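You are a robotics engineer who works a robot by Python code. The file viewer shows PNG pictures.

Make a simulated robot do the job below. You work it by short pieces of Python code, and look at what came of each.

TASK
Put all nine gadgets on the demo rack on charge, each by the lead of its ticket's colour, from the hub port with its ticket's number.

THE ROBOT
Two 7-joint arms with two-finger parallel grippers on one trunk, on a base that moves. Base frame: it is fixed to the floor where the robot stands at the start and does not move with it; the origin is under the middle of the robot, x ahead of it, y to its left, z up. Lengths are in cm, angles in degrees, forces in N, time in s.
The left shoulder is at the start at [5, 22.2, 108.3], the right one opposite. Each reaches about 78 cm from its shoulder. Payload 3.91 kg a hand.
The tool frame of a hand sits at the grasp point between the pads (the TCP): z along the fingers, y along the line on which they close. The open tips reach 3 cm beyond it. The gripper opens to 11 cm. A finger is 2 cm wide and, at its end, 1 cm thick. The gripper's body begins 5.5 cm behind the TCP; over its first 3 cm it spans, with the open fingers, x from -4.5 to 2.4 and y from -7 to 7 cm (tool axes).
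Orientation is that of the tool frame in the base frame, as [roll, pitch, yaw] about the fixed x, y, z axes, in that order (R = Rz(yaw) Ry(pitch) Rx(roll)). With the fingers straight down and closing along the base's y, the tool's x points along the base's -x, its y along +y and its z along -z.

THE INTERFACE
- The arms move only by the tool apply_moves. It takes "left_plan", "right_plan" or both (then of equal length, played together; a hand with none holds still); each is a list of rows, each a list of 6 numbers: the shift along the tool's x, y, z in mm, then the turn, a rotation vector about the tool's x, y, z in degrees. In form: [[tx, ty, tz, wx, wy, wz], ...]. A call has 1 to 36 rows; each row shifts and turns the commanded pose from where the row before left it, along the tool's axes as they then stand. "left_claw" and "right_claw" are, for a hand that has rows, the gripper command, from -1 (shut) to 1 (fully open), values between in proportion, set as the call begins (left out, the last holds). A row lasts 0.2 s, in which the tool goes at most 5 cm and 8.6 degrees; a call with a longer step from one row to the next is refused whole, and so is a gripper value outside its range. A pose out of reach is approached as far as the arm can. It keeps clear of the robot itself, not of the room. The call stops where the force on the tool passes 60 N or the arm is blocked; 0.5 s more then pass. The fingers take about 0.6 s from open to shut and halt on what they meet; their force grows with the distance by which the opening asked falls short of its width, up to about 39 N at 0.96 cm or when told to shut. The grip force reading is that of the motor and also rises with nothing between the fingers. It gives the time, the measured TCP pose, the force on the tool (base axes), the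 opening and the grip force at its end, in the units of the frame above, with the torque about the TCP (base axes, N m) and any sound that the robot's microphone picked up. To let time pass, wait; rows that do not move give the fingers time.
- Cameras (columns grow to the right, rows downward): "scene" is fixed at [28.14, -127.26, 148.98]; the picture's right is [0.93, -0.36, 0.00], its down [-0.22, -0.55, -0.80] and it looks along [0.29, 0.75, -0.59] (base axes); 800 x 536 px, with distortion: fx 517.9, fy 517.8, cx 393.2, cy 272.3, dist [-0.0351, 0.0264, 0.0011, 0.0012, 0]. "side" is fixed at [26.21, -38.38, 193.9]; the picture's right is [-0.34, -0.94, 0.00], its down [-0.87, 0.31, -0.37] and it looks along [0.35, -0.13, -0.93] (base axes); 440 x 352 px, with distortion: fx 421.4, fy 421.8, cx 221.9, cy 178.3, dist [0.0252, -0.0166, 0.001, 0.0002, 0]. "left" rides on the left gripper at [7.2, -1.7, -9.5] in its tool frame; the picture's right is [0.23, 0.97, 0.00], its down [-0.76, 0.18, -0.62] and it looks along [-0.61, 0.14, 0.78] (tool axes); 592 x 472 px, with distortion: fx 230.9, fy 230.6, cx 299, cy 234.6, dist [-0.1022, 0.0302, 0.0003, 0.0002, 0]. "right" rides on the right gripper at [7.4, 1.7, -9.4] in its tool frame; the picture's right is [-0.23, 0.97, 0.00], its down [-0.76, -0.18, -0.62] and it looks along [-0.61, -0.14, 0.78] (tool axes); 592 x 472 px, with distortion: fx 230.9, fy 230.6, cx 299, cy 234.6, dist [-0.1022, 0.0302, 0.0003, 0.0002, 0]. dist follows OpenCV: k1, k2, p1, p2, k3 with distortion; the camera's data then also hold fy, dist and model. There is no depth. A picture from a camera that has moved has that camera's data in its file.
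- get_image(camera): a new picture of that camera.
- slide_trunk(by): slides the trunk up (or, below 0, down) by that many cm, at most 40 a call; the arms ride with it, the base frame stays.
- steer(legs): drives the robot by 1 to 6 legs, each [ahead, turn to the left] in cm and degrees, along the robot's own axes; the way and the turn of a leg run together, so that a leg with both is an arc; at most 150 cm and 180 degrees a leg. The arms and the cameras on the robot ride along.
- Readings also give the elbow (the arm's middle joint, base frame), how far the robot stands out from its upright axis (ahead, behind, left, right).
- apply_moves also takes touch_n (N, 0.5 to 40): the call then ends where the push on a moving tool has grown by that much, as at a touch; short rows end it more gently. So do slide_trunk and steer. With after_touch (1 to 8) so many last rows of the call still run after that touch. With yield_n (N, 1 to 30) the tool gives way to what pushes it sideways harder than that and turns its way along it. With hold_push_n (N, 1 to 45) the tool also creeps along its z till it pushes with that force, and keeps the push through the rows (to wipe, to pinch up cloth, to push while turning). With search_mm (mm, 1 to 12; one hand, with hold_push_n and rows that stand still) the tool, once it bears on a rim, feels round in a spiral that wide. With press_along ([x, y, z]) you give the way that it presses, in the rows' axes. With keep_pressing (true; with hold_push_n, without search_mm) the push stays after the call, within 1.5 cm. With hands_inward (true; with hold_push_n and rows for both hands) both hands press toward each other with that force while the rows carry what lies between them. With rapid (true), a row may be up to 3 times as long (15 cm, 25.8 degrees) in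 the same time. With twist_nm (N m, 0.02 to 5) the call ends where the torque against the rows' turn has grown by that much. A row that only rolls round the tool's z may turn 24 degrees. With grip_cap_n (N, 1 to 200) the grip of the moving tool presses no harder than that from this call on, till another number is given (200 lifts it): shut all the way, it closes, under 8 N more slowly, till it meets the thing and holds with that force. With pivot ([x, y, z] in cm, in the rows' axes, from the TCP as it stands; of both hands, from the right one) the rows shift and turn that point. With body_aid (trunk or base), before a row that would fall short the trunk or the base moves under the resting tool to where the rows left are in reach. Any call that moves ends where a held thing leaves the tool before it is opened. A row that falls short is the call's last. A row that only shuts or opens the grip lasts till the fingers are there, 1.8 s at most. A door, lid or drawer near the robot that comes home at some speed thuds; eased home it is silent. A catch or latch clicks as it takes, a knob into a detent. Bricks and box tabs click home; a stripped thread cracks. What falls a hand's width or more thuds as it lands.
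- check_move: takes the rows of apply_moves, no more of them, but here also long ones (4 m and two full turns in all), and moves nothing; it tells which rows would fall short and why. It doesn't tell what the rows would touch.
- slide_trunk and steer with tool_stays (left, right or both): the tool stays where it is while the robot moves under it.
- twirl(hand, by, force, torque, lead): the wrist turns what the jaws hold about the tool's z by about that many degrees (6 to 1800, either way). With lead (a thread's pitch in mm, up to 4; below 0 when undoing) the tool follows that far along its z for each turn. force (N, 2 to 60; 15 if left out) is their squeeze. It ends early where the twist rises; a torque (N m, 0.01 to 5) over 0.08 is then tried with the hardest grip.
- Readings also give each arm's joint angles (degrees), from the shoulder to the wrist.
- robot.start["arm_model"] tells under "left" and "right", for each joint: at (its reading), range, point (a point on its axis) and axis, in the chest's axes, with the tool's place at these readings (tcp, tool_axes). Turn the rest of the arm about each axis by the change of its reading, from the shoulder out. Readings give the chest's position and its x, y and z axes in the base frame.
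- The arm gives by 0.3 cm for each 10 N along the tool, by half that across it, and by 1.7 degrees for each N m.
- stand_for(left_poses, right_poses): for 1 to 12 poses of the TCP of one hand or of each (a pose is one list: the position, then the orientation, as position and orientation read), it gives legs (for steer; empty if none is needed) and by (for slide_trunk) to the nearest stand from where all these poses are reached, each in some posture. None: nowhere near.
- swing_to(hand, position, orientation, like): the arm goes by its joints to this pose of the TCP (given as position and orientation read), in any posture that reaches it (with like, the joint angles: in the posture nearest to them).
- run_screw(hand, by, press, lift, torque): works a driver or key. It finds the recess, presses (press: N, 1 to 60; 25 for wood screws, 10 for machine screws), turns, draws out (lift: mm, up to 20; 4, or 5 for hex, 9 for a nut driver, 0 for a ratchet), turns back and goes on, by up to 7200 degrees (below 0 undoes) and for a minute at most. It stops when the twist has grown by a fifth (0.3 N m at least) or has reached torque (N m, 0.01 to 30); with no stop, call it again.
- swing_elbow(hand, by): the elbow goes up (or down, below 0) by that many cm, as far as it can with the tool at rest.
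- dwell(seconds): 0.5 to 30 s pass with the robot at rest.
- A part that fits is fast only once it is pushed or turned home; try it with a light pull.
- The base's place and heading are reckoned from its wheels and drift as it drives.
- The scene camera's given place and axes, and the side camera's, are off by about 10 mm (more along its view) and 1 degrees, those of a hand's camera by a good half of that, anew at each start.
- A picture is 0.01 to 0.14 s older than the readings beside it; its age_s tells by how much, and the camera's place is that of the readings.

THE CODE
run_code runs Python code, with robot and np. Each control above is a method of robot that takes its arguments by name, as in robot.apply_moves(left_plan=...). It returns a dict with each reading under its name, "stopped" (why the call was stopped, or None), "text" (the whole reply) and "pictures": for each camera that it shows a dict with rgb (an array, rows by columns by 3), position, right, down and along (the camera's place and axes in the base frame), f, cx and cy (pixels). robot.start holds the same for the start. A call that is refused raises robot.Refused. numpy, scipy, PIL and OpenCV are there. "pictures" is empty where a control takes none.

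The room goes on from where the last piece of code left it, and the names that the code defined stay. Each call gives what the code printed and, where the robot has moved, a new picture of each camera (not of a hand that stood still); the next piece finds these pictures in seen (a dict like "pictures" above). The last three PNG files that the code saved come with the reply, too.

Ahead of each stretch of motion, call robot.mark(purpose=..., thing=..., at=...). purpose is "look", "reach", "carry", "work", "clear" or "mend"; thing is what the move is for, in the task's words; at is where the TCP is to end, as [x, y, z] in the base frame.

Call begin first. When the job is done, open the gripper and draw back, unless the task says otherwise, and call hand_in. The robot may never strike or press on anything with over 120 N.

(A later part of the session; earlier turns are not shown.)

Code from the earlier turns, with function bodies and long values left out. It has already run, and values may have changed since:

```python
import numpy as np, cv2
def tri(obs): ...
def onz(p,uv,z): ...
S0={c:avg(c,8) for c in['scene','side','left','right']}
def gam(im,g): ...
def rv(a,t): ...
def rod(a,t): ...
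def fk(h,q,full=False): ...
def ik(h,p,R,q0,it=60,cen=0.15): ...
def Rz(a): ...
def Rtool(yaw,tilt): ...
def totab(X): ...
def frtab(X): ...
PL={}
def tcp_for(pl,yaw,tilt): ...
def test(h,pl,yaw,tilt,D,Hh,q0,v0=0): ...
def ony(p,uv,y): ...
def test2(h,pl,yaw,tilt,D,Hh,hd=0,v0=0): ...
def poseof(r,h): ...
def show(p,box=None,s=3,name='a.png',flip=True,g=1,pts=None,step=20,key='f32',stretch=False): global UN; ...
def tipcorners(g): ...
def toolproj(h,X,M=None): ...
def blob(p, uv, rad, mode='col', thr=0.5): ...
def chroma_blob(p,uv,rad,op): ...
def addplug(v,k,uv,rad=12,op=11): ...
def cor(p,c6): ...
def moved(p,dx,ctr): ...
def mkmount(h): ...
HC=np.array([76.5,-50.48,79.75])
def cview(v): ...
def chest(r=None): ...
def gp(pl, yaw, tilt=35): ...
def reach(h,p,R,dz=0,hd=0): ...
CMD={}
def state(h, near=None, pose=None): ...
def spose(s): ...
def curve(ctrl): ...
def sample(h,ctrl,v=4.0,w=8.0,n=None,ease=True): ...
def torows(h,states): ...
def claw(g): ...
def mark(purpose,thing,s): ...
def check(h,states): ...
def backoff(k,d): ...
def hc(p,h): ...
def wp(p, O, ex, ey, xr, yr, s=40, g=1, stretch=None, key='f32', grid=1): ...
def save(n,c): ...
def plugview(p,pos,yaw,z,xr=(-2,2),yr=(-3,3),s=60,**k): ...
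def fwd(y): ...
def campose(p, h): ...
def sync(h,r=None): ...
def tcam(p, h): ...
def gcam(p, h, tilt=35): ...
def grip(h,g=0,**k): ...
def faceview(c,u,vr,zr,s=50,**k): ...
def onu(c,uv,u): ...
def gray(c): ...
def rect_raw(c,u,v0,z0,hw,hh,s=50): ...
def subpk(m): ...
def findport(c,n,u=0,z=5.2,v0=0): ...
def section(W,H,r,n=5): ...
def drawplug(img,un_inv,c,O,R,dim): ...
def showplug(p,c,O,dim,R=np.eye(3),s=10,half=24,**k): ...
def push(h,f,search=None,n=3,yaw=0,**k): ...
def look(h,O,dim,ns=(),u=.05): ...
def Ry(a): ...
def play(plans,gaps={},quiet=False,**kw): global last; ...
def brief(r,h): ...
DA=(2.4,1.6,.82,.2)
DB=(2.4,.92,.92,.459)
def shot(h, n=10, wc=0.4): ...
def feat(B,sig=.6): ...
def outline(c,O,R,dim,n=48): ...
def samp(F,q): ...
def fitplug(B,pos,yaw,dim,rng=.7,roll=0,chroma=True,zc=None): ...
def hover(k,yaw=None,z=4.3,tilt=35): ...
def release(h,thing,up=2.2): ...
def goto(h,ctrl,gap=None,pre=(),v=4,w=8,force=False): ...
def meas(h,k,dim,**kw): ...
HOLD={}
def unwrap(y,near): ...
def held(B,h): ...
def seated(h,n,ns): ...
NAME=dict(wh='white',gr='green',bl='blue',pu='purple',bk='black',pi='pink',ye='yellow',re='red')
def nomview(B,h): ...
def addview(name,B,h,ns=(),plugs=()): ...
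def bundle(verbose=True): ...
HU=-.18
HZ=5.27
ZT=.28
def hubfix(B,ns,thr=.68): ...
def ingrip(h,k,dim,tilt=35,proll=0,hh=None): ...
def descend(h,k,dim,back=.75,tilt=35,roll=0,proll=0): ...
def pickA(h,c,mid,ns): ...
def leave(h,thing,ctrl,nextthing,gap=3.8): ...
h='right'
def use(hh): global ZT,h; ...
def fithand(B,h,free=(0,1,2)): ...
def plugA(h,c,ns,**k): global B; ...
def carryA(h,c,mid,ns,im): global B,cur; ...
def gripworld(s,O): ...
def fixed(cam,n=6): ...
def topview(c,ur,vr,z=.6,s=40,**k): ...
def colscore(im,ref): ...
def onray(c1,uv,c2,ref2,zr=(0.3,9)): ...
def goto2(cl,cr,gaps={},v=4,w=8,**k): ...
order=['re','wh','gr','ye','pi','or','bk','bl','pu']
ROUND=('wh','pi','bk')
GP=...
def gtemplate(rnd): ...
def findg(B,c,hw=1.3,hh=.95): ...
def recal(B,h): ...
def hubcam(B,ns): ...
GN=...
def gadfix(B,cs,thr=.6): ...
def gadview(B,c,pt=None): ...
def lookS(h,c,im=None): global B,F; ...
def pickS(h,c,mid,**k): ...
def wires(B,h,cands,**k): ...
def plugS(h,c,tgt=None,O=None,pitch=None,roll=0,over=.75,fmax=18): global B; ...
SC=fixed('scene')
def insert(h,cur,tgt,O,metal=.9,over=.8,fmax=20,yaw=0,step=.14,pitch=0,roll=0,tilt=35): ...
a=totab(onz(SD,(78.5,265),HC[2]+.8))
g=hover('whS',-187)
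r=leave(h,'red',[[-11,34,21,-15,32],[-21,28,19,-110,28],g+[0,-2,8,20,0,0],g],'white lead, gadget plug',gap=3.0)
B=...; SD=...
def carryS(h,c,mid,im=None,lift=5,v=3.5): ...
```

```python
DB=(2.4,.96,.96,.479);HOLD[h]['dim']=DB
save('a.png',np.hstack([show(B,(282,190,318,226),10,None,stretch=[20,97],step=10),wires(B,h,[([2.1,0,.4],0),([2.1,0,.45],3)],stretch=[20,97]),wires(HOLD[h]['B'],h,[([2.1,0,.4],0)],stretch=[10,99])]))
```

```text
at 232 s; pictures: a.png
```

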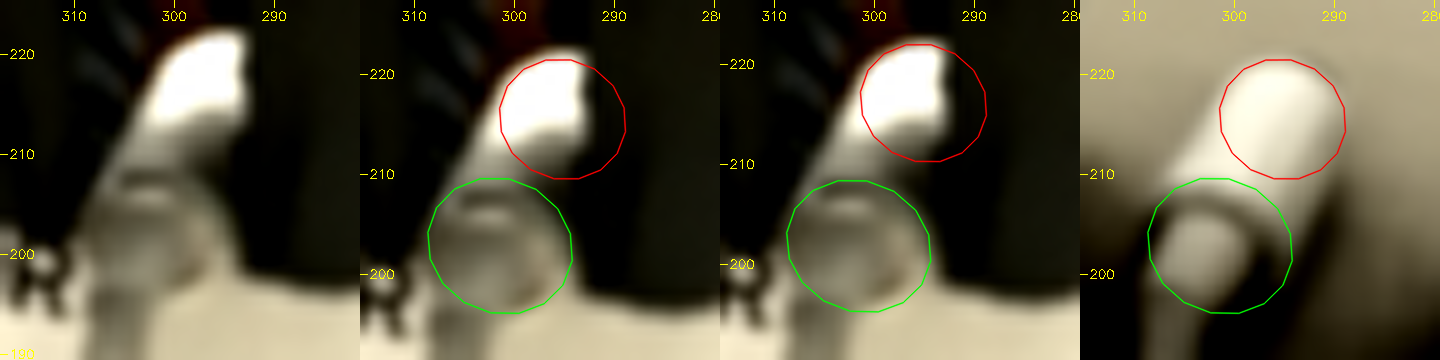

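```python
ok=plugS(h,'wh',(29.23,15.0),[2.12,0,.43],.8)
if not ok: save('a.png',wires(B,h,[([2.1,0,.43],1)],stretch=[20,97]))
```

```text
left t 236.5 | at [-1.96 29.27 14.69  0.28 34.6   0.41] F [ 2.2  2.5 -3.7] gap 0.87 39.1 q [46, 56, -50, 111, 43, -75, 48] zc 120.95
   > heard: snap
sockets [('gr', 0.93, np.float64(-0.15), np.float64(-0.07))]
snap True socket from finger corner [ 1.79 -0.04  0.39] assumed [2.12 0.   0.43]
at 237 s; pictures: scene, left, side
```

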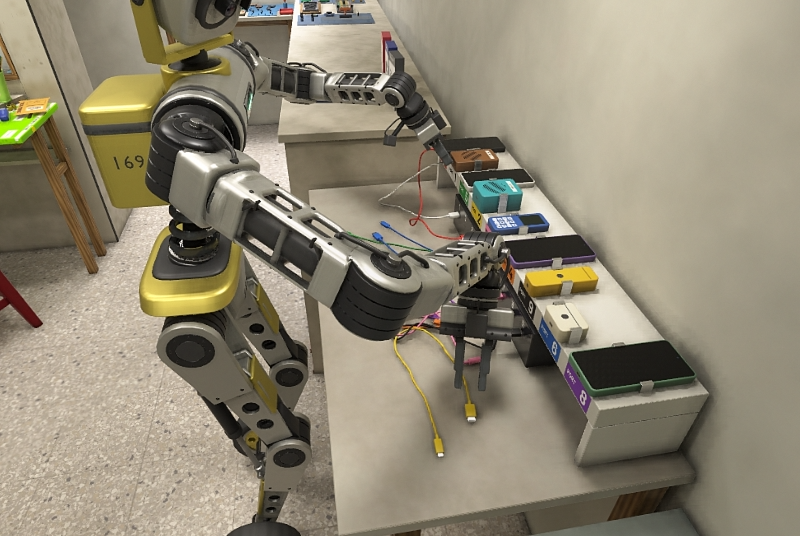

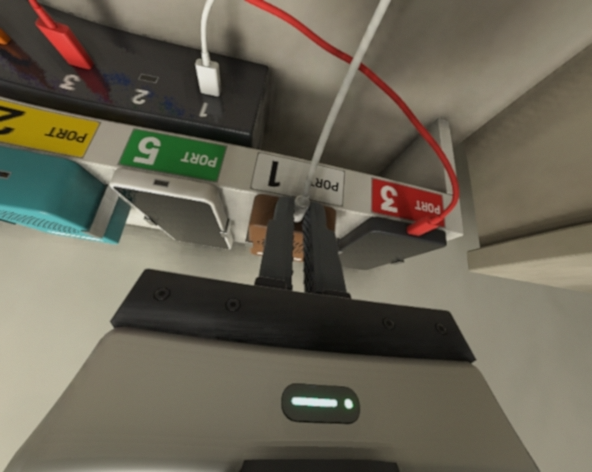

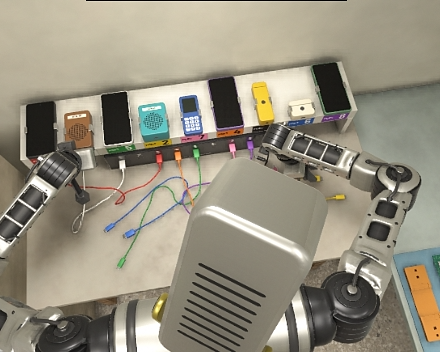

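```python
SD=fixed('side');q=chroma_blob(SD,(129,234),8,9);p=totab(onz(SD,q,HC[2]+.74));print(p);PL['blA']=(p[:2],110)
g=hover('blA',-250)
r=leave(h,'white',[[-10,27,23,-15,32],[-19,24,21,-140,25],g+[0,0,9,25,-3,0],g],'blue lead, hub plug',gap=3.6)
if r: B=meas(h,'blA',DA)
```

```text
[-20.    21.14   0.74]
left t 244.2 | at [ -19.79   20.48    4.27 -249.83   35.1    -0.33] F [ 0.2 -0.5  0. ] gap 3.57 0.1 q [79, 24, -112, 99, 81, -101, -169] zc 120.75
blA was [-20.    21.14] 110 now [-20.03  21.03] 110.9 hand [ -19.76   20.47    4.3  -249.82   35.13   -0.34]
at 244 s; pictures: scene, left, side, a.png
```

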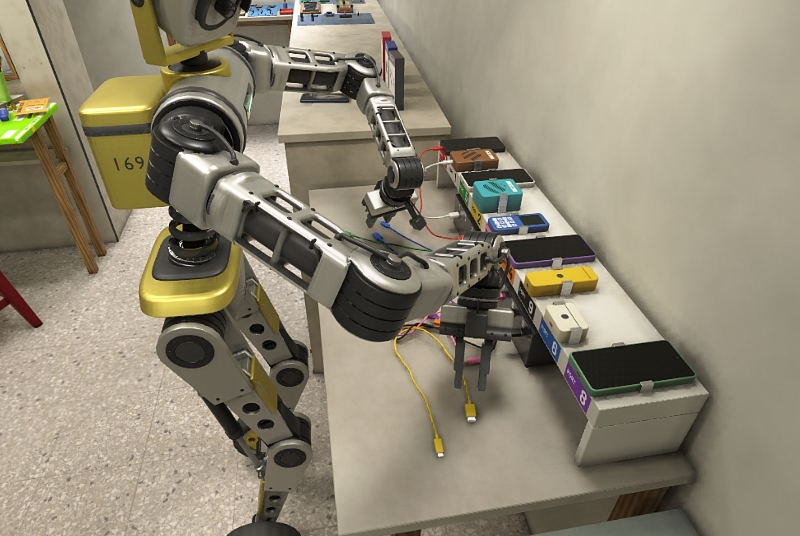

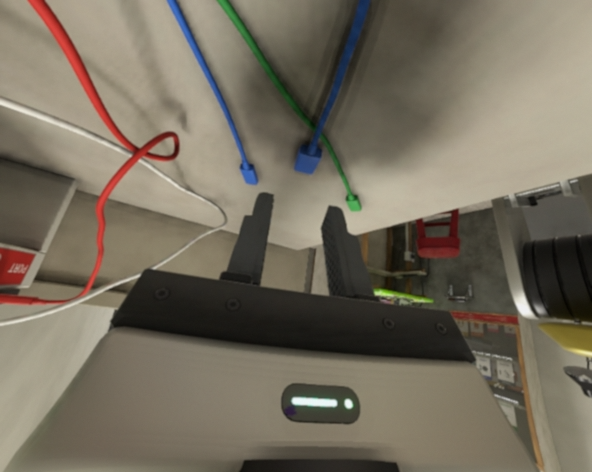

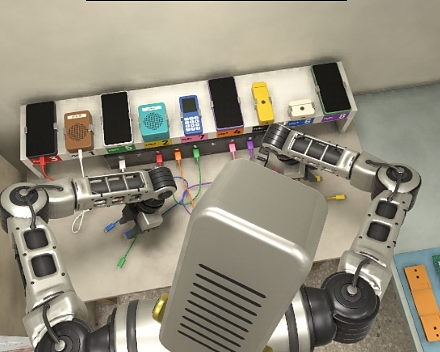

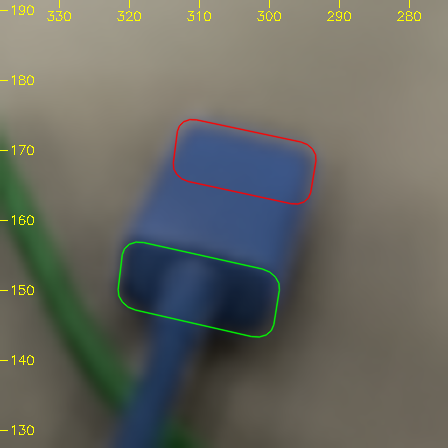

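```python
save('a.png',plugview(B,PL['blA'][0],PL['blA'][1],ZT+.18,xr=(-5,5),yr=(-4,4),s=60,g=.7))
```

```text
at 244 s; pictures: a.png
```

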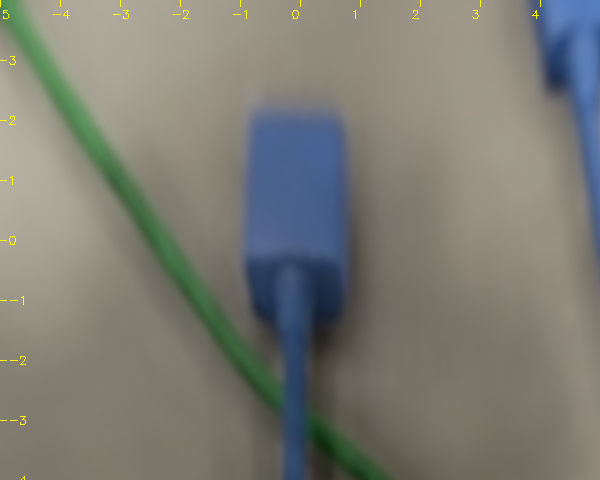

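```python
def descend(h,k,dim,back=.75,tilt=35,roll=0,proll=0,ahead=0,gap=None,side=0):
    s0=state(h);y=unwrap(PL[k][1],s0[3]);g=PL[k][0][:2]-back*fwd(y)+side*fwd(y+90);a=g+ahead*fwd(y);st=lambda p,z:np.array([*p,z,y,tilt,roll])
    S=list(sample(h,[st(a,min(2.5,s0[2])),st(a,ZT+.5)],v=1.2,w=6,ease=False))
    if ahead: S+=[st(a,ZT+.22)]+[st(a+(g-a)*f,ZT+.2) for f in(.25,.55,.85,1)]
    S+=[st(g,z) for z in ZT+np.arange(.12 if ahead else .38,-.7,-.1)]
    S.append(S[-1]+[0,0,.06,0,0,0])
    r=play({h:np.array(S)},{} if gap is None else {h:gap},touch_n=2.5,after_touch=1)
    im,xs,dy=ingrip(h,k,dim,tilt,proll);CMD[h]=(HOLD[h]['B']['tool'][0],spose(S[-1])[1])
    return im,xs,dy,'a touch' in r['text']
im,xs,dy,t=descend(h,'blA',DA,ahead=1.3,gap=2.2)
if t and 1.7<xs<2.35 and abs(dy)<.3 and state(h)[2]<.55: carryA(h,'bl',[[-22,14,12,-170,32],[-17,0,13,-30,35],[-12,-5,9,0,35]],[2,6],im)
else: save('a.png',im)
```

```text
(resync)
left t 248.6 | at [ -19.62   20.38    0.46 -248.83   35.2    -0.33] F [0.8 0.8 1. ] gap 2.16 0.1 q [75, 22, -114, 94, 79, -97, -170] zc 120.64
   > a touch in row 14; it went on from row 19
in grip frame: shoulder 1.87 side 0.02 yaw -0.6 z 0.47
left t 249.2 | at [ -19.62   20.38    0.46 -248.93   35.2    -0.33] F [0.2 0.1 0.2] gap 1.47 39.3 q [75, 22, -114, 94, 79, -97, -170] zc 120.64
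left t 253.6 | at [ -19.82    8.67   11.85 -118.39   33.      0.17] F [-0.2  0.1  0.6] gap 1.47 39.2 q [76, 44, -92, 110, 104, -62, -59] zc 120.92
left t 257.9 | at [-4.75 -5.24  5.    0.17 35.4   0.24] F [-0.1  0.1  0.5] gap 1.47 39.0 q [61, 0, -88, 79, 25, -82, 85] zc 120.58
slots [2] shift [-0.   -0.21 -0.04  0.  ] rms 0.0
[-4.76 -5.46  4.98  0.14 35.49  0.26]
in hand: shoulder [1.87 0.   0.37] nose-up 1.2 roll 2.1
at 258 s; pictures: scene, left, side, a.png
```

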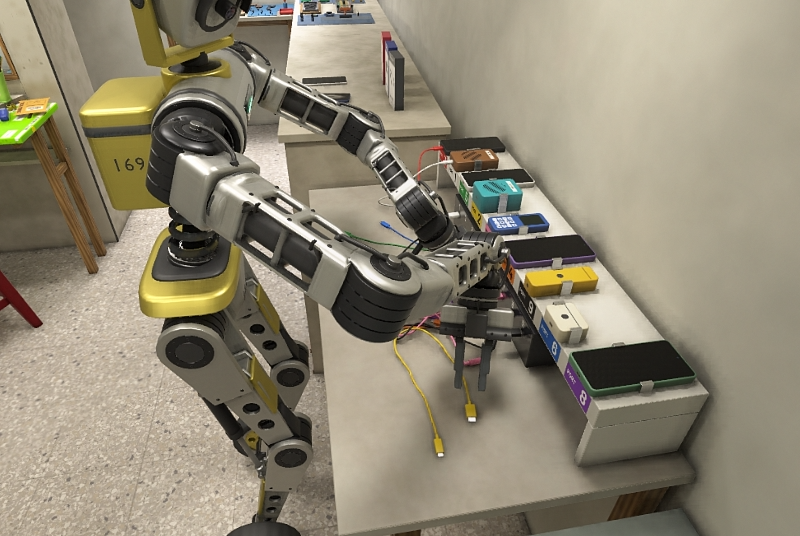

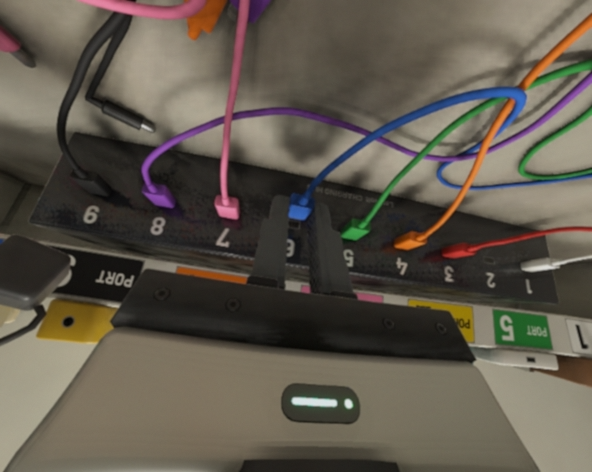

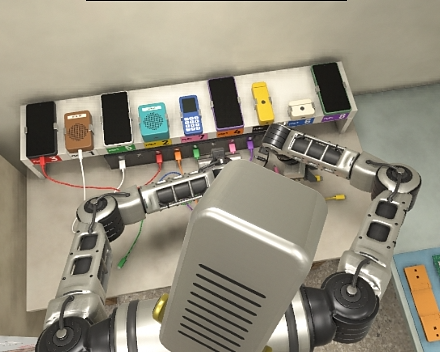

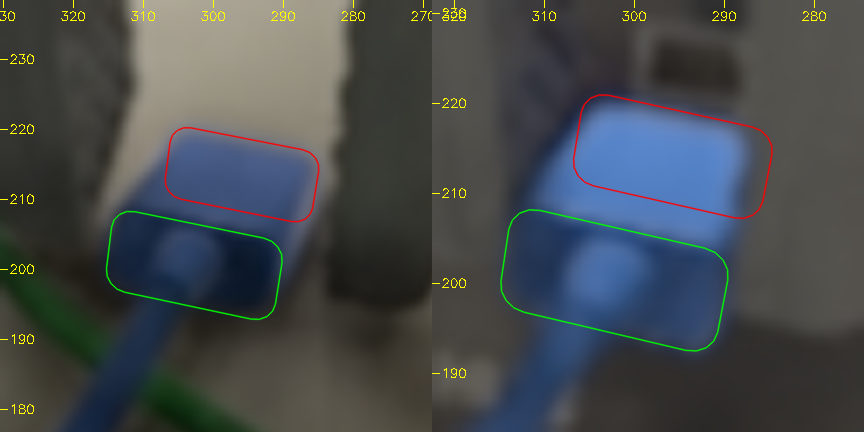

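```python
def portview(B,n,v=None,z=None):
    v0=(5-n)*5.2;im=faceview(B,HU,(v0-1.5,v0+1.5),(HZ-1.2,HZ+3),120,g=.8,stretch=[1,75],grid=.5);v=v0 if v is None else v;z=HZ if z is None else z
    x=int(round((v0+1.5-v)*120));y=int(round((HZ+3-z)*120));cv2.rectangle(im,(x-82,y-38),(x+82,y+38),(255,0,0),1);return im
print(findport(B,6,HU,HZ),B['s'])
im,uv=rect_raw(B,HU,-5.2,HZ,1.2,.8);g_=gray(im);print('columns',[(round(-5.2+1.2-j/50,2),int(g_[32:48,j].mean())) for j in range(10,40,2)]);print('rows',[(round(HZ+.8-i/50,2),int(g_[i,35:55].mean())) for i in range(14,66,3)])
save('a.png',portview(B,6))
```

```text
(array([292.59, 231.14]), np.float32(0.38457102), np.float64(-4.9803108952194455), np.float64(5.910820325836539)) [-4.76 -5.25  5.02  0.14 35.49  0.26]
columns [(-4.2, 26), (-4.24, 26), (-4.28, 25), (-4.32, 27), (-4.36, 30), (-4.4, 35), (-4.44, 41), (-4.48, 45), (-4.52, 44), (-4.56, 39), (-4.6, 31), (-4.64, 24), (-4.68, 20), (-4.72, 18), (-4.76, 18)]
rows [(5.79, 30), (5.73, 34), (5.67, 39), (5.61, 42), (5.55, 39), (5.49, 31), (5.43, 25), (5.37, 21), (5.31, 19), (5.25, 18), (5.19, 17), (5.13, 18), (5.07, 23), (5.01, 30), (4.95, 35), (4.89, 39), (4.83, 51), (4.77, 72)]
at 258 s; pictures: a.png
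```

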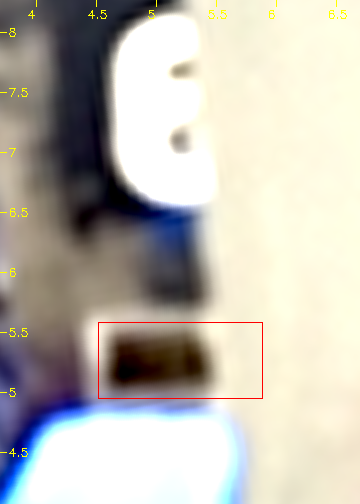

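```python
cur=B['s']+[.08,-.02,-.05,0,0,0];HOLD[h]['Of']=np.array([1.87,0,.35]);HOLD[h]['pitch']=.8
ok=plugA(h,'bl',[2])
```

```text
left t 262.1 | at [-2.1  -5.33  4.94  0.17 33.5   0.25] F [-7.3  1.3  1. ] gap 1.47 38.6 q [62, -2, -87, 72, 30, -78, 80] zc 120.79
   > heard: snap
slots [2] shift [-0.   -0.1  -0.03 -0.  ] rms 0.0
snap True port from finger corner [1.95 0.11 0.33] assumed [1.87 0.   0.35]
at 262 s; pictures: scene, left, side
```

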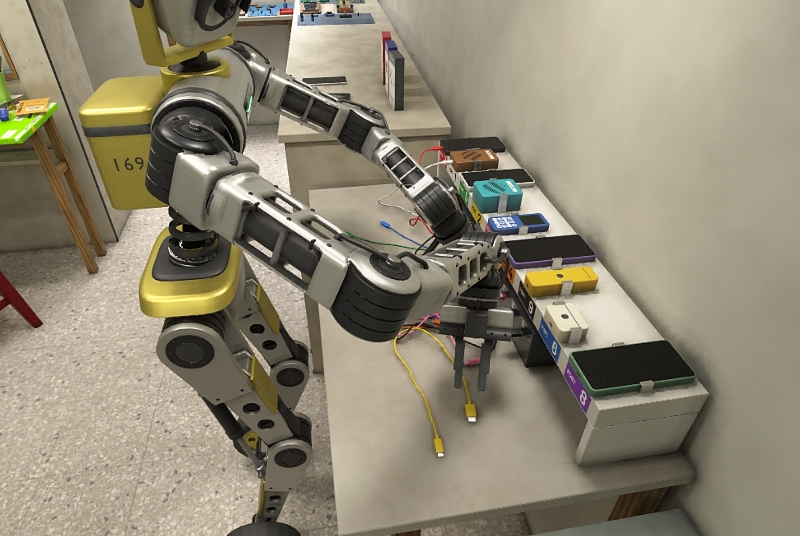

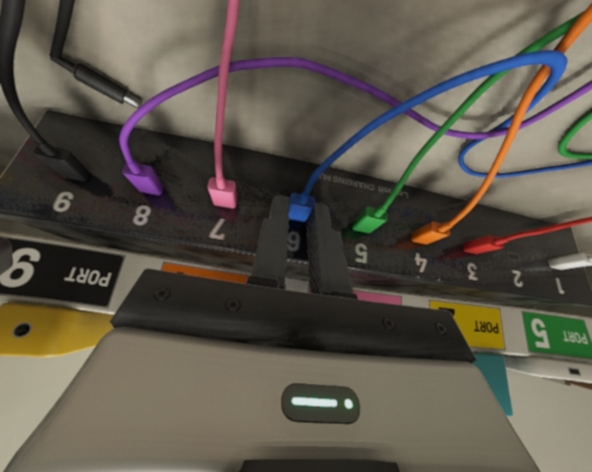

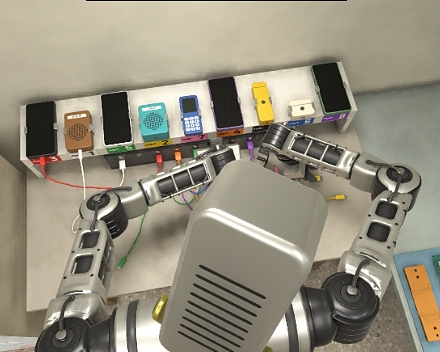

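```python
s0=state(h);g=np.array([-18,22,22,-95,25,0]);mark('clear','blue lead, hub plug',g);s1=s0-[.3,0,0,0,0,0]
r=goto(h,[s0+[-1.8,0,2.5,0,0,0],[-10,-3,14,-5,35],[-16,12,21,-55,28],g],3.4,pre=[s1,s1])
use('right');B=meas(h,'yeA',DA);mark('reach','yellow lead, hub plug',hover('yeA',z=.2))
im,xs,dy,t=descend(h,'yeA',DA,back=.7,gap=3.2)
if t and 1.7<xs<2.35 and abs(dy)<.4:
    r=grip(h);s0=state(h);mark('work','yellow lead, drawn out of the bunch',[-22,-62,12,-100,35,0])
    S=sample(h,[s0+[-.5,-2,2,0,0,0],[-17,-42,4,-103,35],[-19,-49,6,-103,35]],v=1,ease=False)
    r=play({h:S},touch_n=5)
SC=fixed('scene');show(SC,(370,270,540,460),5,'a.png',flip=False,step=20)
```

```text
left t 266.1 | at [-18.04  21.91  22.07 -94.75  24.7    0.55] F [-0.  -0.4 -0.7] gap 3.36 0.1 q [74, 68, -68, 122, 104, -80, -42] zc 120.73
yeA was [-12.85 -32.77] -102.6 now [-12.81 -32.92] -101.4 hand [ -12.73  -30.74    4.32 -108.46   35.15    0.19]
  (resync)
right t 270.0 | at [ -12.61  -32.44    0.3  -101.6    35.2     0.  ] F [-0.3  0.   1.2] gap 3.21 0.1 q [64, 43, -95, 87, 54, -97, 152] zc 120.73
   > a touch in row 11; it went on from row 16
in grip frame: shoulder 1.87 side -0.14 yaw 0.2 z 0.23
right t 270.6 | at [ -12.58  -32.31    0.31 -101.1    35.2     0.  ] F [-0.4 -0.2 -0.1] gap 1.48 39.0 q [64, 43, -95, 87, 54, -97, 151] zc 120.73
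right t 278.7 | at [ -18.91  -48.96    6.08 -102.84   35.      0.08] F [ 0.5  0.3 -0.1] gap 1.48 38.3 q [68, 73, -94, 99, 53, -90, 136] zc 120.69
at 279 s; pictures: scene, right, left, side, a.png
```

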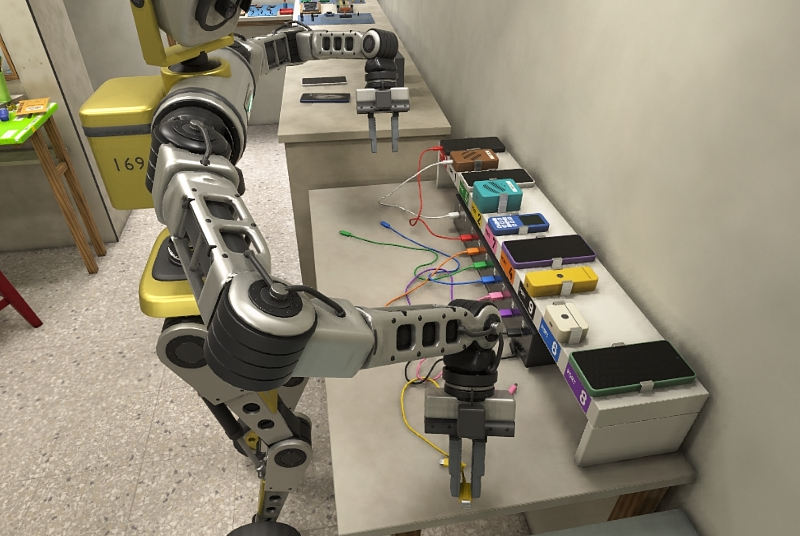

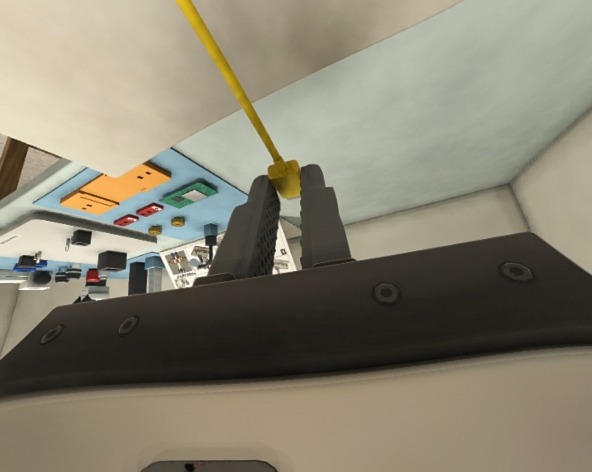

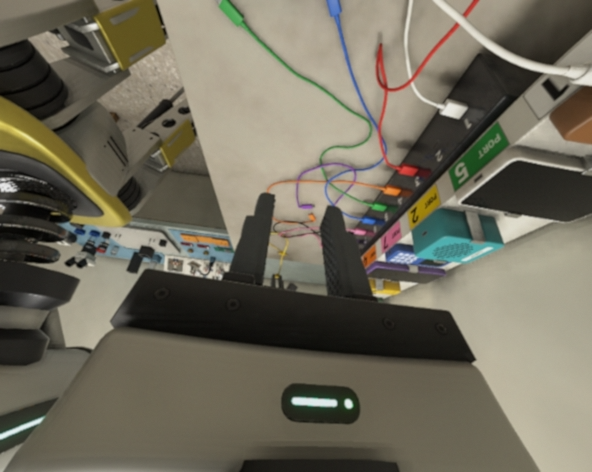

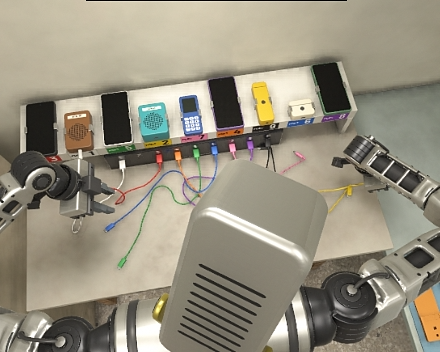

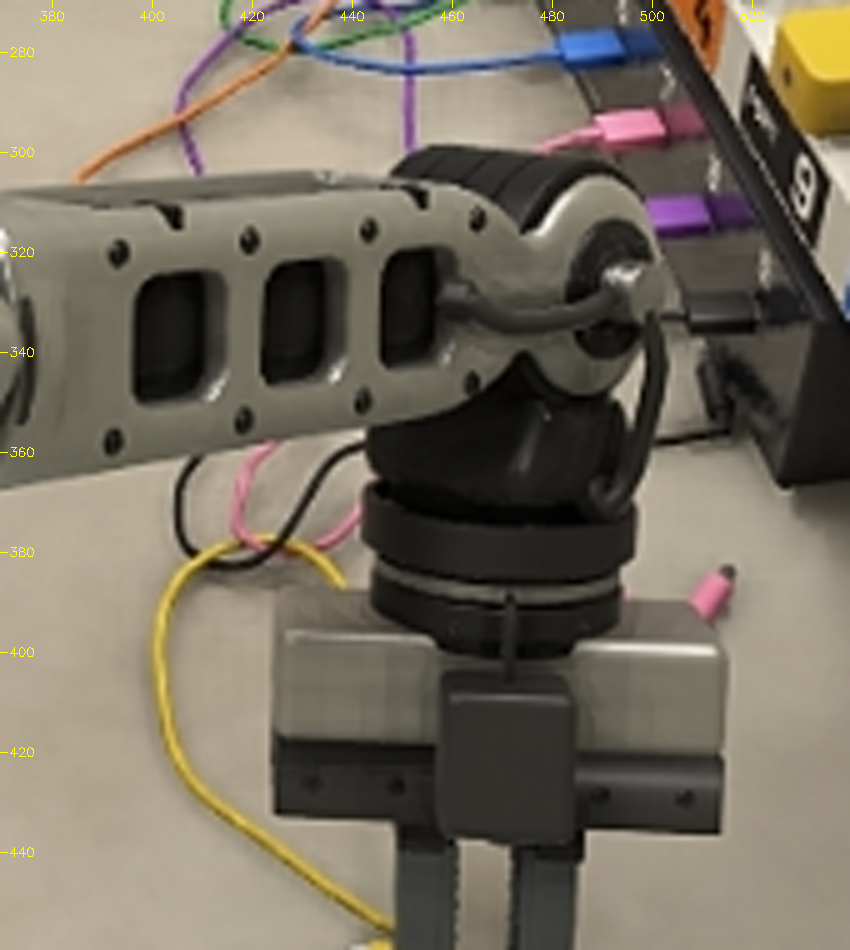

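```python
S=sample(h,[[-21,-57,10,-100,40],[-22,-63,19,-95,45],[-22,-64,27,-90,50]],v=1,ease=False)
c=check(h,S)
if 'every row' in c['text']: r=play({h:S},touch_n=5)
SC=fixed('scene');show(SC,(370,270,540,460),5,'a.png',flip=False,step=20)
```

```text
check: every row is in reach
right t 291.2 | at [-22.26 -63.84  27.21 -89.88  50.3   -0.06] F [-0.3  0.5  0.2] gap 1.48 39.1 q [78, 96, -77, 104, 41, -96, 94] zc 120.69
at 291 s; pictures: scene, right, side, a.png
```

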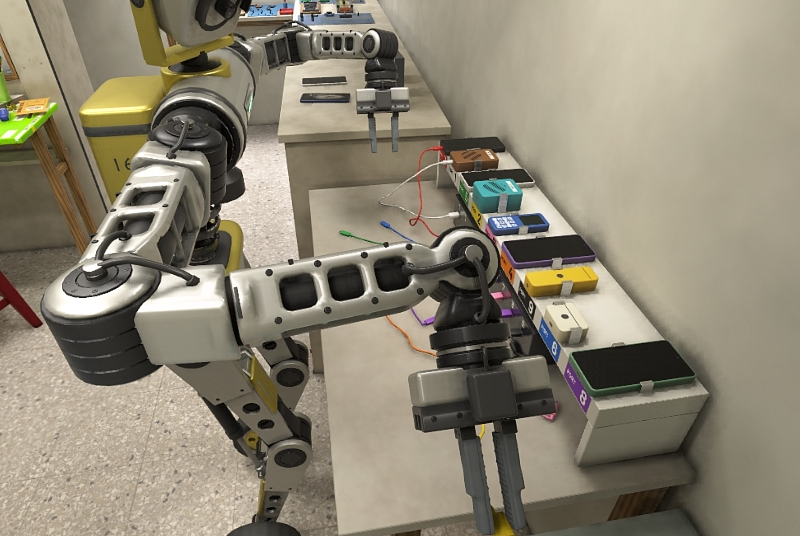

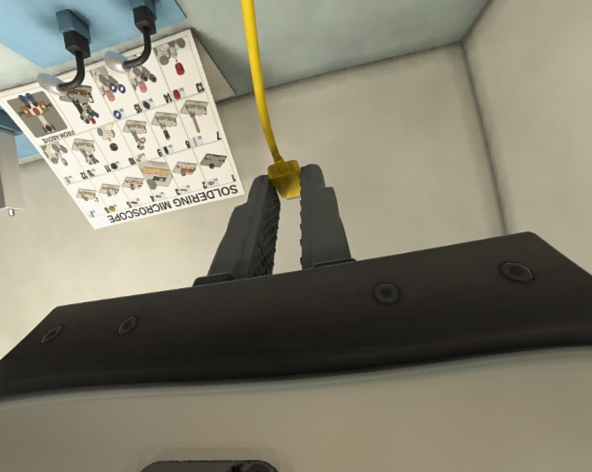

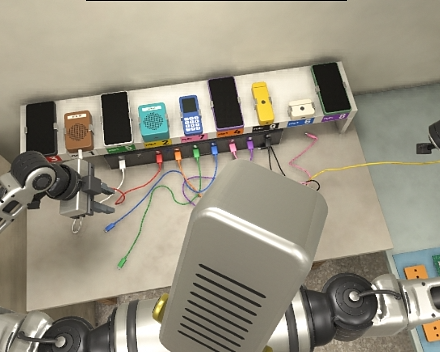

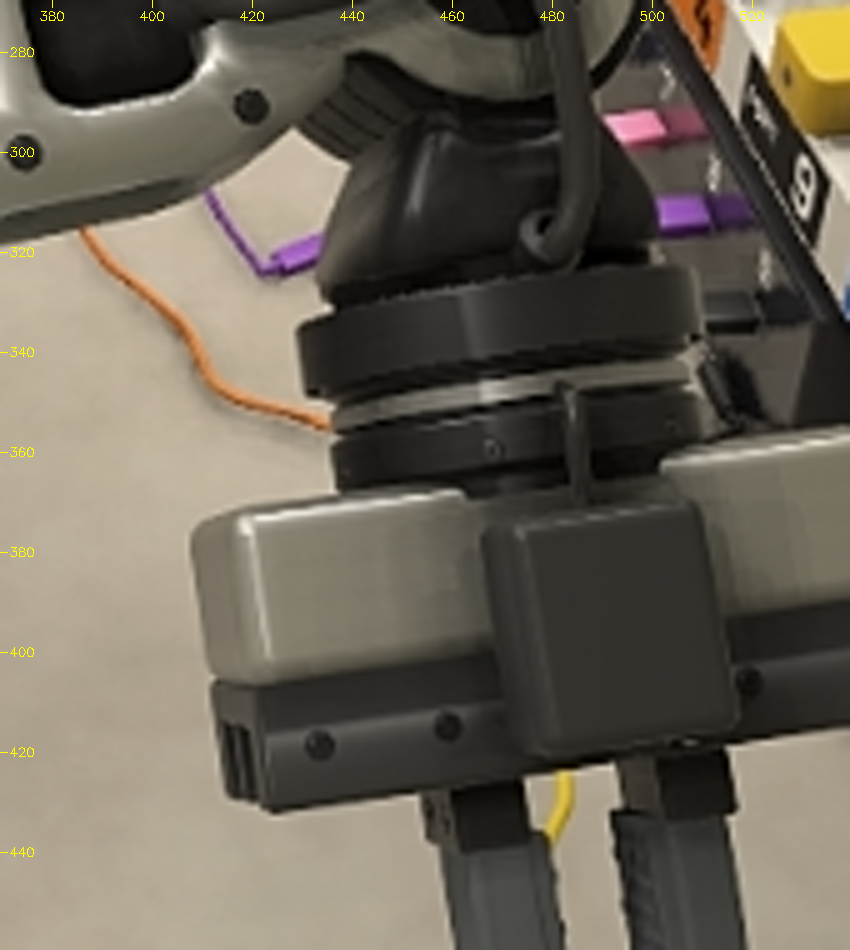

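```python
SD=fixed('side',10);show(SD,(250,120,380,230),8,'a.png',flip=False,step=10)
K3=shot('left',10);show(K3,(255,195,345,285),7,'b.png',step=0)
```

```text
at 295 s; pictures: a.png, b.png
```

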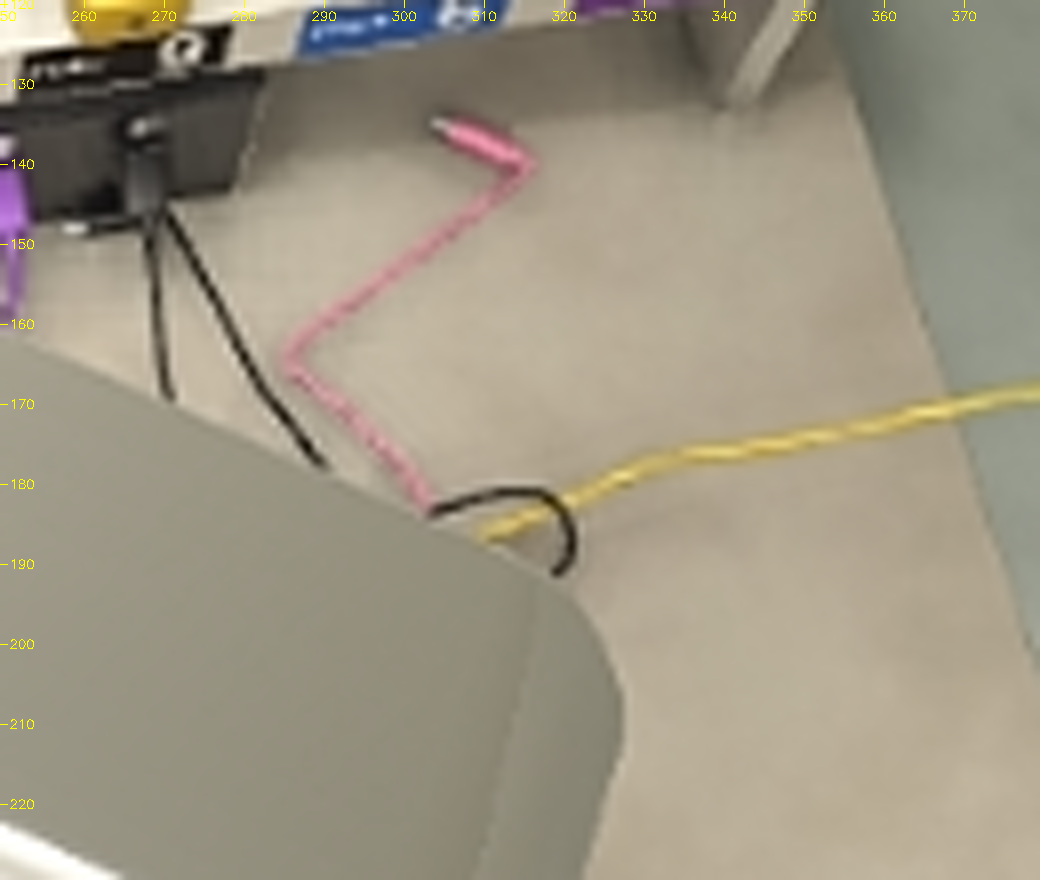

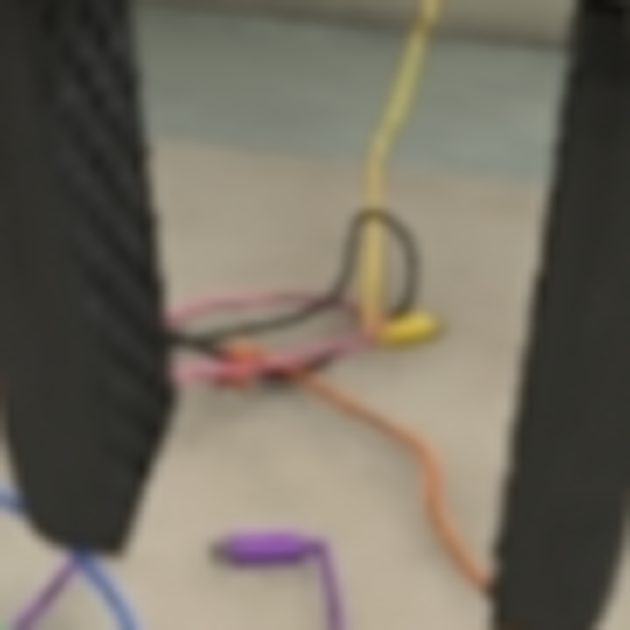

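```python
S=sample(h,[[-25,-68,31,-85,52],[-27,-69,38,-80,55]],v=1,ease=False)
c=check(h,S)
if 'every row' in c['text']: r=play({h:S},touch_n=5)
SD=fixed('side',10);K3=shot('left',10);save('a.png',np.hstack([show(SD,(250,120,380,230),5,None,flip=False,step=0),show(K3,(250,195,360,305),5,None,step=0)]))
```

```text
check: every row is in reach
right t 302.9 | at [-27.27 -68.89  38.21 -79.81  54.9    0.34] F [-0.2 -0.2 -0.3] gap 1.48 39.5 q [86, 107, -66, 104, 43, -91, 67] zc 120.33
at 303 s; pictures: scene, right, side, a.png
```

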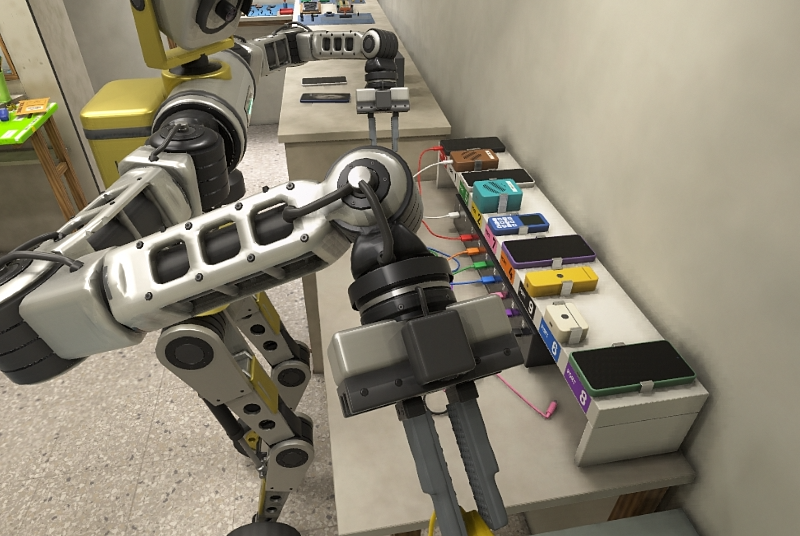

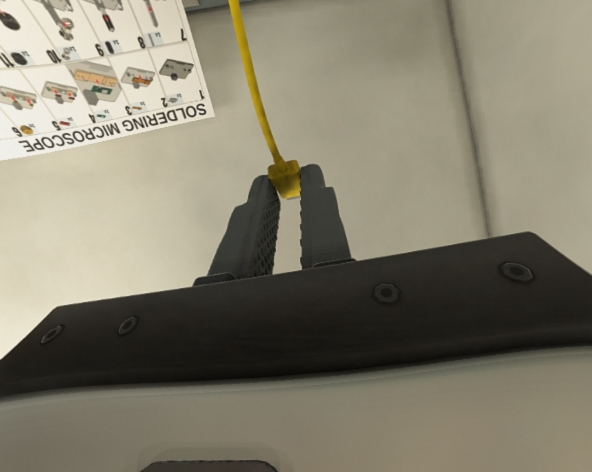

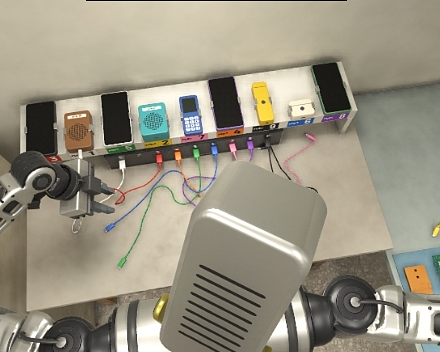

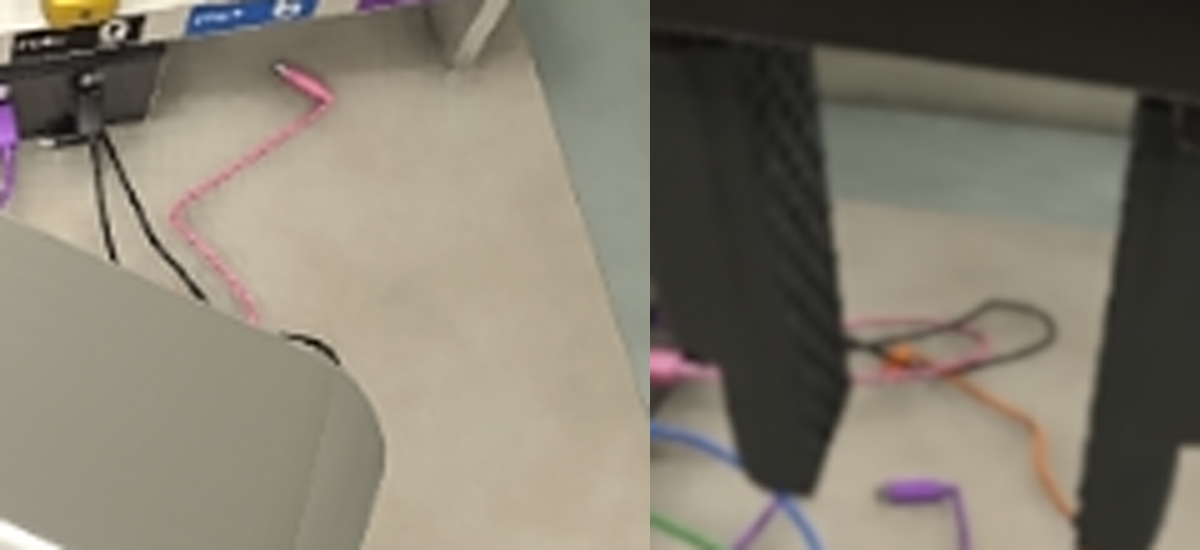

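```python
save('a.png',np.hstack([show(SD,(380,190,440,330),5,None,flip=False,step=20),show(S0['side'],(380,190,440,330),5,None,flip=False,step=20)]))
cs=cview('side');cr=cview('R1')
print('orange holder corner',totab(tri([(cs,(404.5,267)),(cr,(294,87))])[0]),totab(tri([(cs,(404.5,267)),(cr,(294,87))])[0]),tri([(cs,(404.5,267)),(cr,(294,87))])[1])
print('mat corner',totab(tri([(cs,(392.5,254.5)),(cr,(306,108))])[0]),tri([(cs,(392.5,254.5)),(cr,(306,108))])[1])
for z in(0,-4,-8):print(z,totab(onz(SD,(436,230),HC[2]+z)))
```

```text
orange holder corner [-40.84 -52.91  -5.84] [-40.84 -52.91  -5.84] [np.float64(0.03191066861798067), np.float64(0.03191066861796754)]
mat corner [-36.52 -51.59  -7.76] [np.float64(0.10751934772386443), np.float64(0.10751934772386443)]
0 [-33.11 -62.13   0.  ]
-4 [-32.43 -64.39  -4.  ]
-8 [-31.75 -66.66  -8.  ]
at 303 s; pictures: a.png
```

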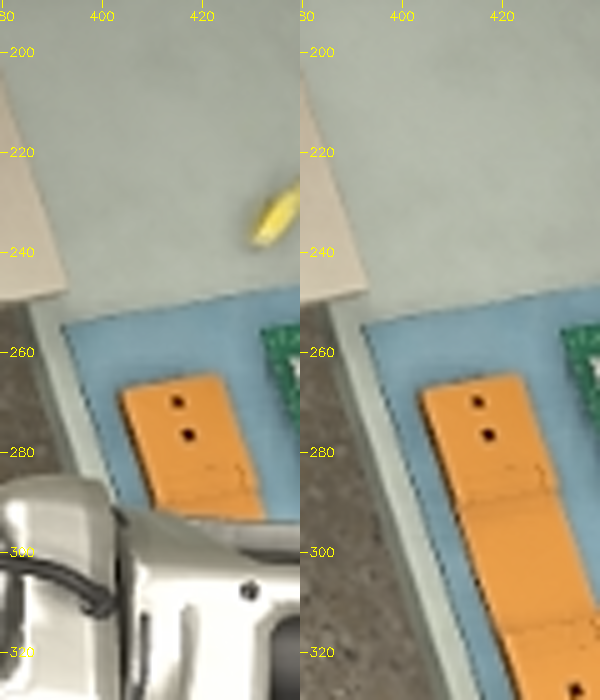

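```python
mark('carry','yellow lead, laid along the front of the table',[-27,6,.3,45,35,0])
S1_=sample(h,[[-27,-68,47,-75,68],[-24,-62,54,-65,80],[-22,-52,54,-55,80],[-21,-44,53,-50,80]],v=2.0,w=5)
S2_=None
c=check(h,S1_)
if 'every row' in c['text']: r=play({h:S1_})
```

```text
check: every row is in reach
right t 308.1 | at [-21.33 -43.8   53.14 -49.91  80.2    0.14] F [ 0.8 -0.9  0.4] gap 1.48 38.9 q [106, 87, -58, 141, 40, -116, 65] zc 121.36
at 308 s; pictures: scene, right, side
```

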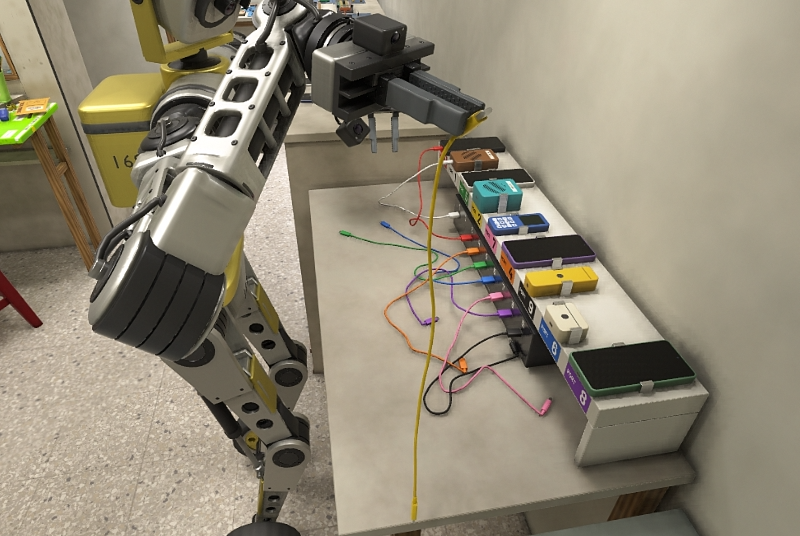

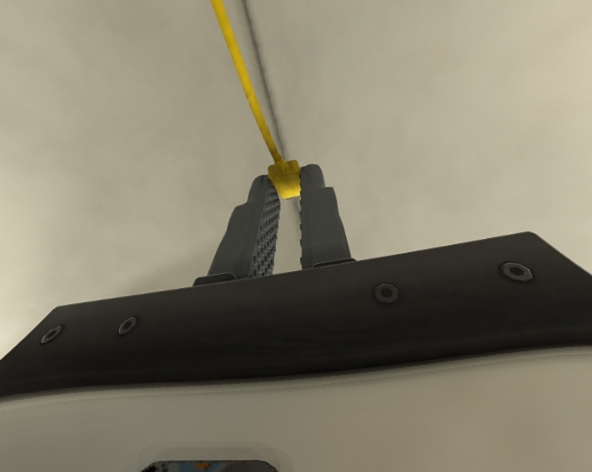

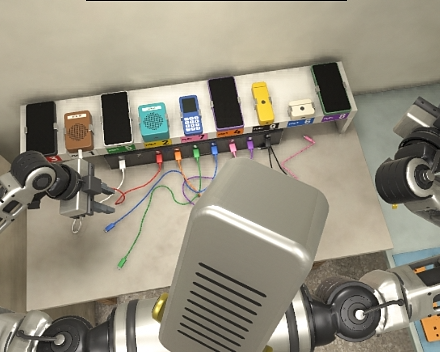

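```python
cands=[[[-20,-46,42,-25,55],[-22,-46,30,30,38],[-30,-30,17,80,33],[-31,-8,7,80,35],[-29,6,2.5,70,35],[-29,6,1.0,70,35]],
       [[-18,-48,42,-25,50],[-20,-48,28,30,32],[-30,-32,14,85,33],[-31,-8,7,85,35],[-29,6,2.5,70,35],[-29,6,1.0,70,35]]]
for cd in cands:
    r=goto(h,cd,v=3.2,w=7)
    if r:break
if r:
    s0=state(h);S=[s0-[0,0,d,0,0,0] for d in np.arange(.2,1.3,.12)];S.append(S[-1]+[0,0,.05,0,0,0])
    r=play({h:np.array(S)},touch_n=2,after_touch=1)
SC=fixed('scene')
```

```text
right t 318.3 | at [-29.11   6.03   0.86  70.4   34.8    0.  ] F [-0.8 -1.1  0.1] gap 1.46 39.3 q [52, 30, -106, 123, 22, -53, 38] zc 121.69
  (resync)
right t 320.8 | at [-29.19   6.1    0.34  70.24  35.    -0.08] F [ 0.3 -0.3 -0.2] gap 1.46 39.3 q [51, 30, -106, 123, 21, -53, 38] zc 121.69
   > a touch in row 6; it went on from row 11
at 321 s; pictures: scene, right, side
```

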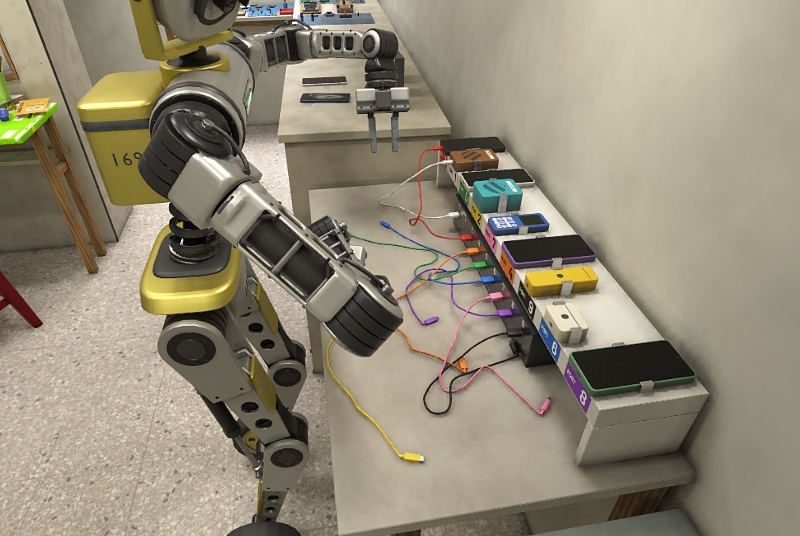

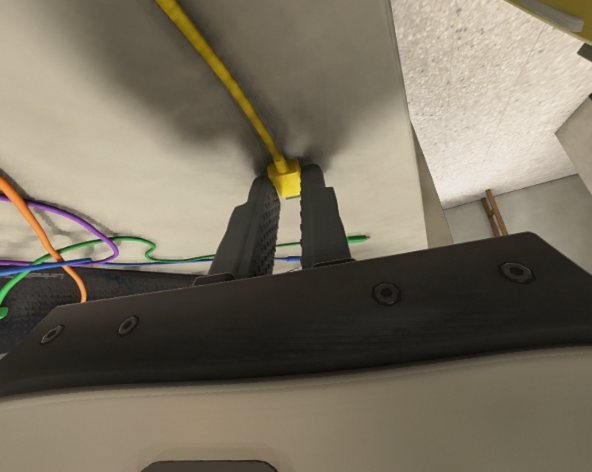

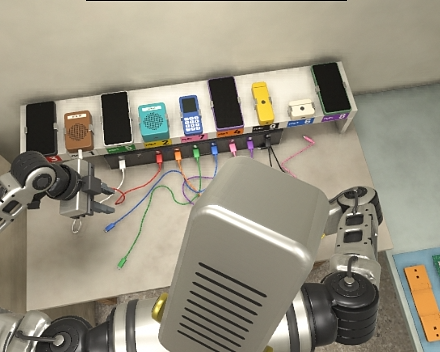

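```python
PL['yeA']=(np.array([-29.19,6.1])+.7*fwd(70),70)
s0=state(h);g=np.array([-10,-22,10,45,18,0]);mark('reach','pink, black and orange gadget plugs',g)
r=goto(h,[s0+[0,0,5,0,0,0],[-22,-8,13,62,28],g],3.0,pre=[s0])
K1=shot(h,10);save('a.png',topview(K1,(-26,2),(-38,-4),.8,34,grid=2,g=.8))
```

```text
right t 323.9 | at [-10.09 -22.09  10.23  45.27  17.7   -0.1 ] F [-0.2  0.1  0.8] gap 3.0 0.1 q [79, 62, -97, 108, 79, -58, 2] zc 121.8
at 324 s; pictures: scene, right, side, a.png
```

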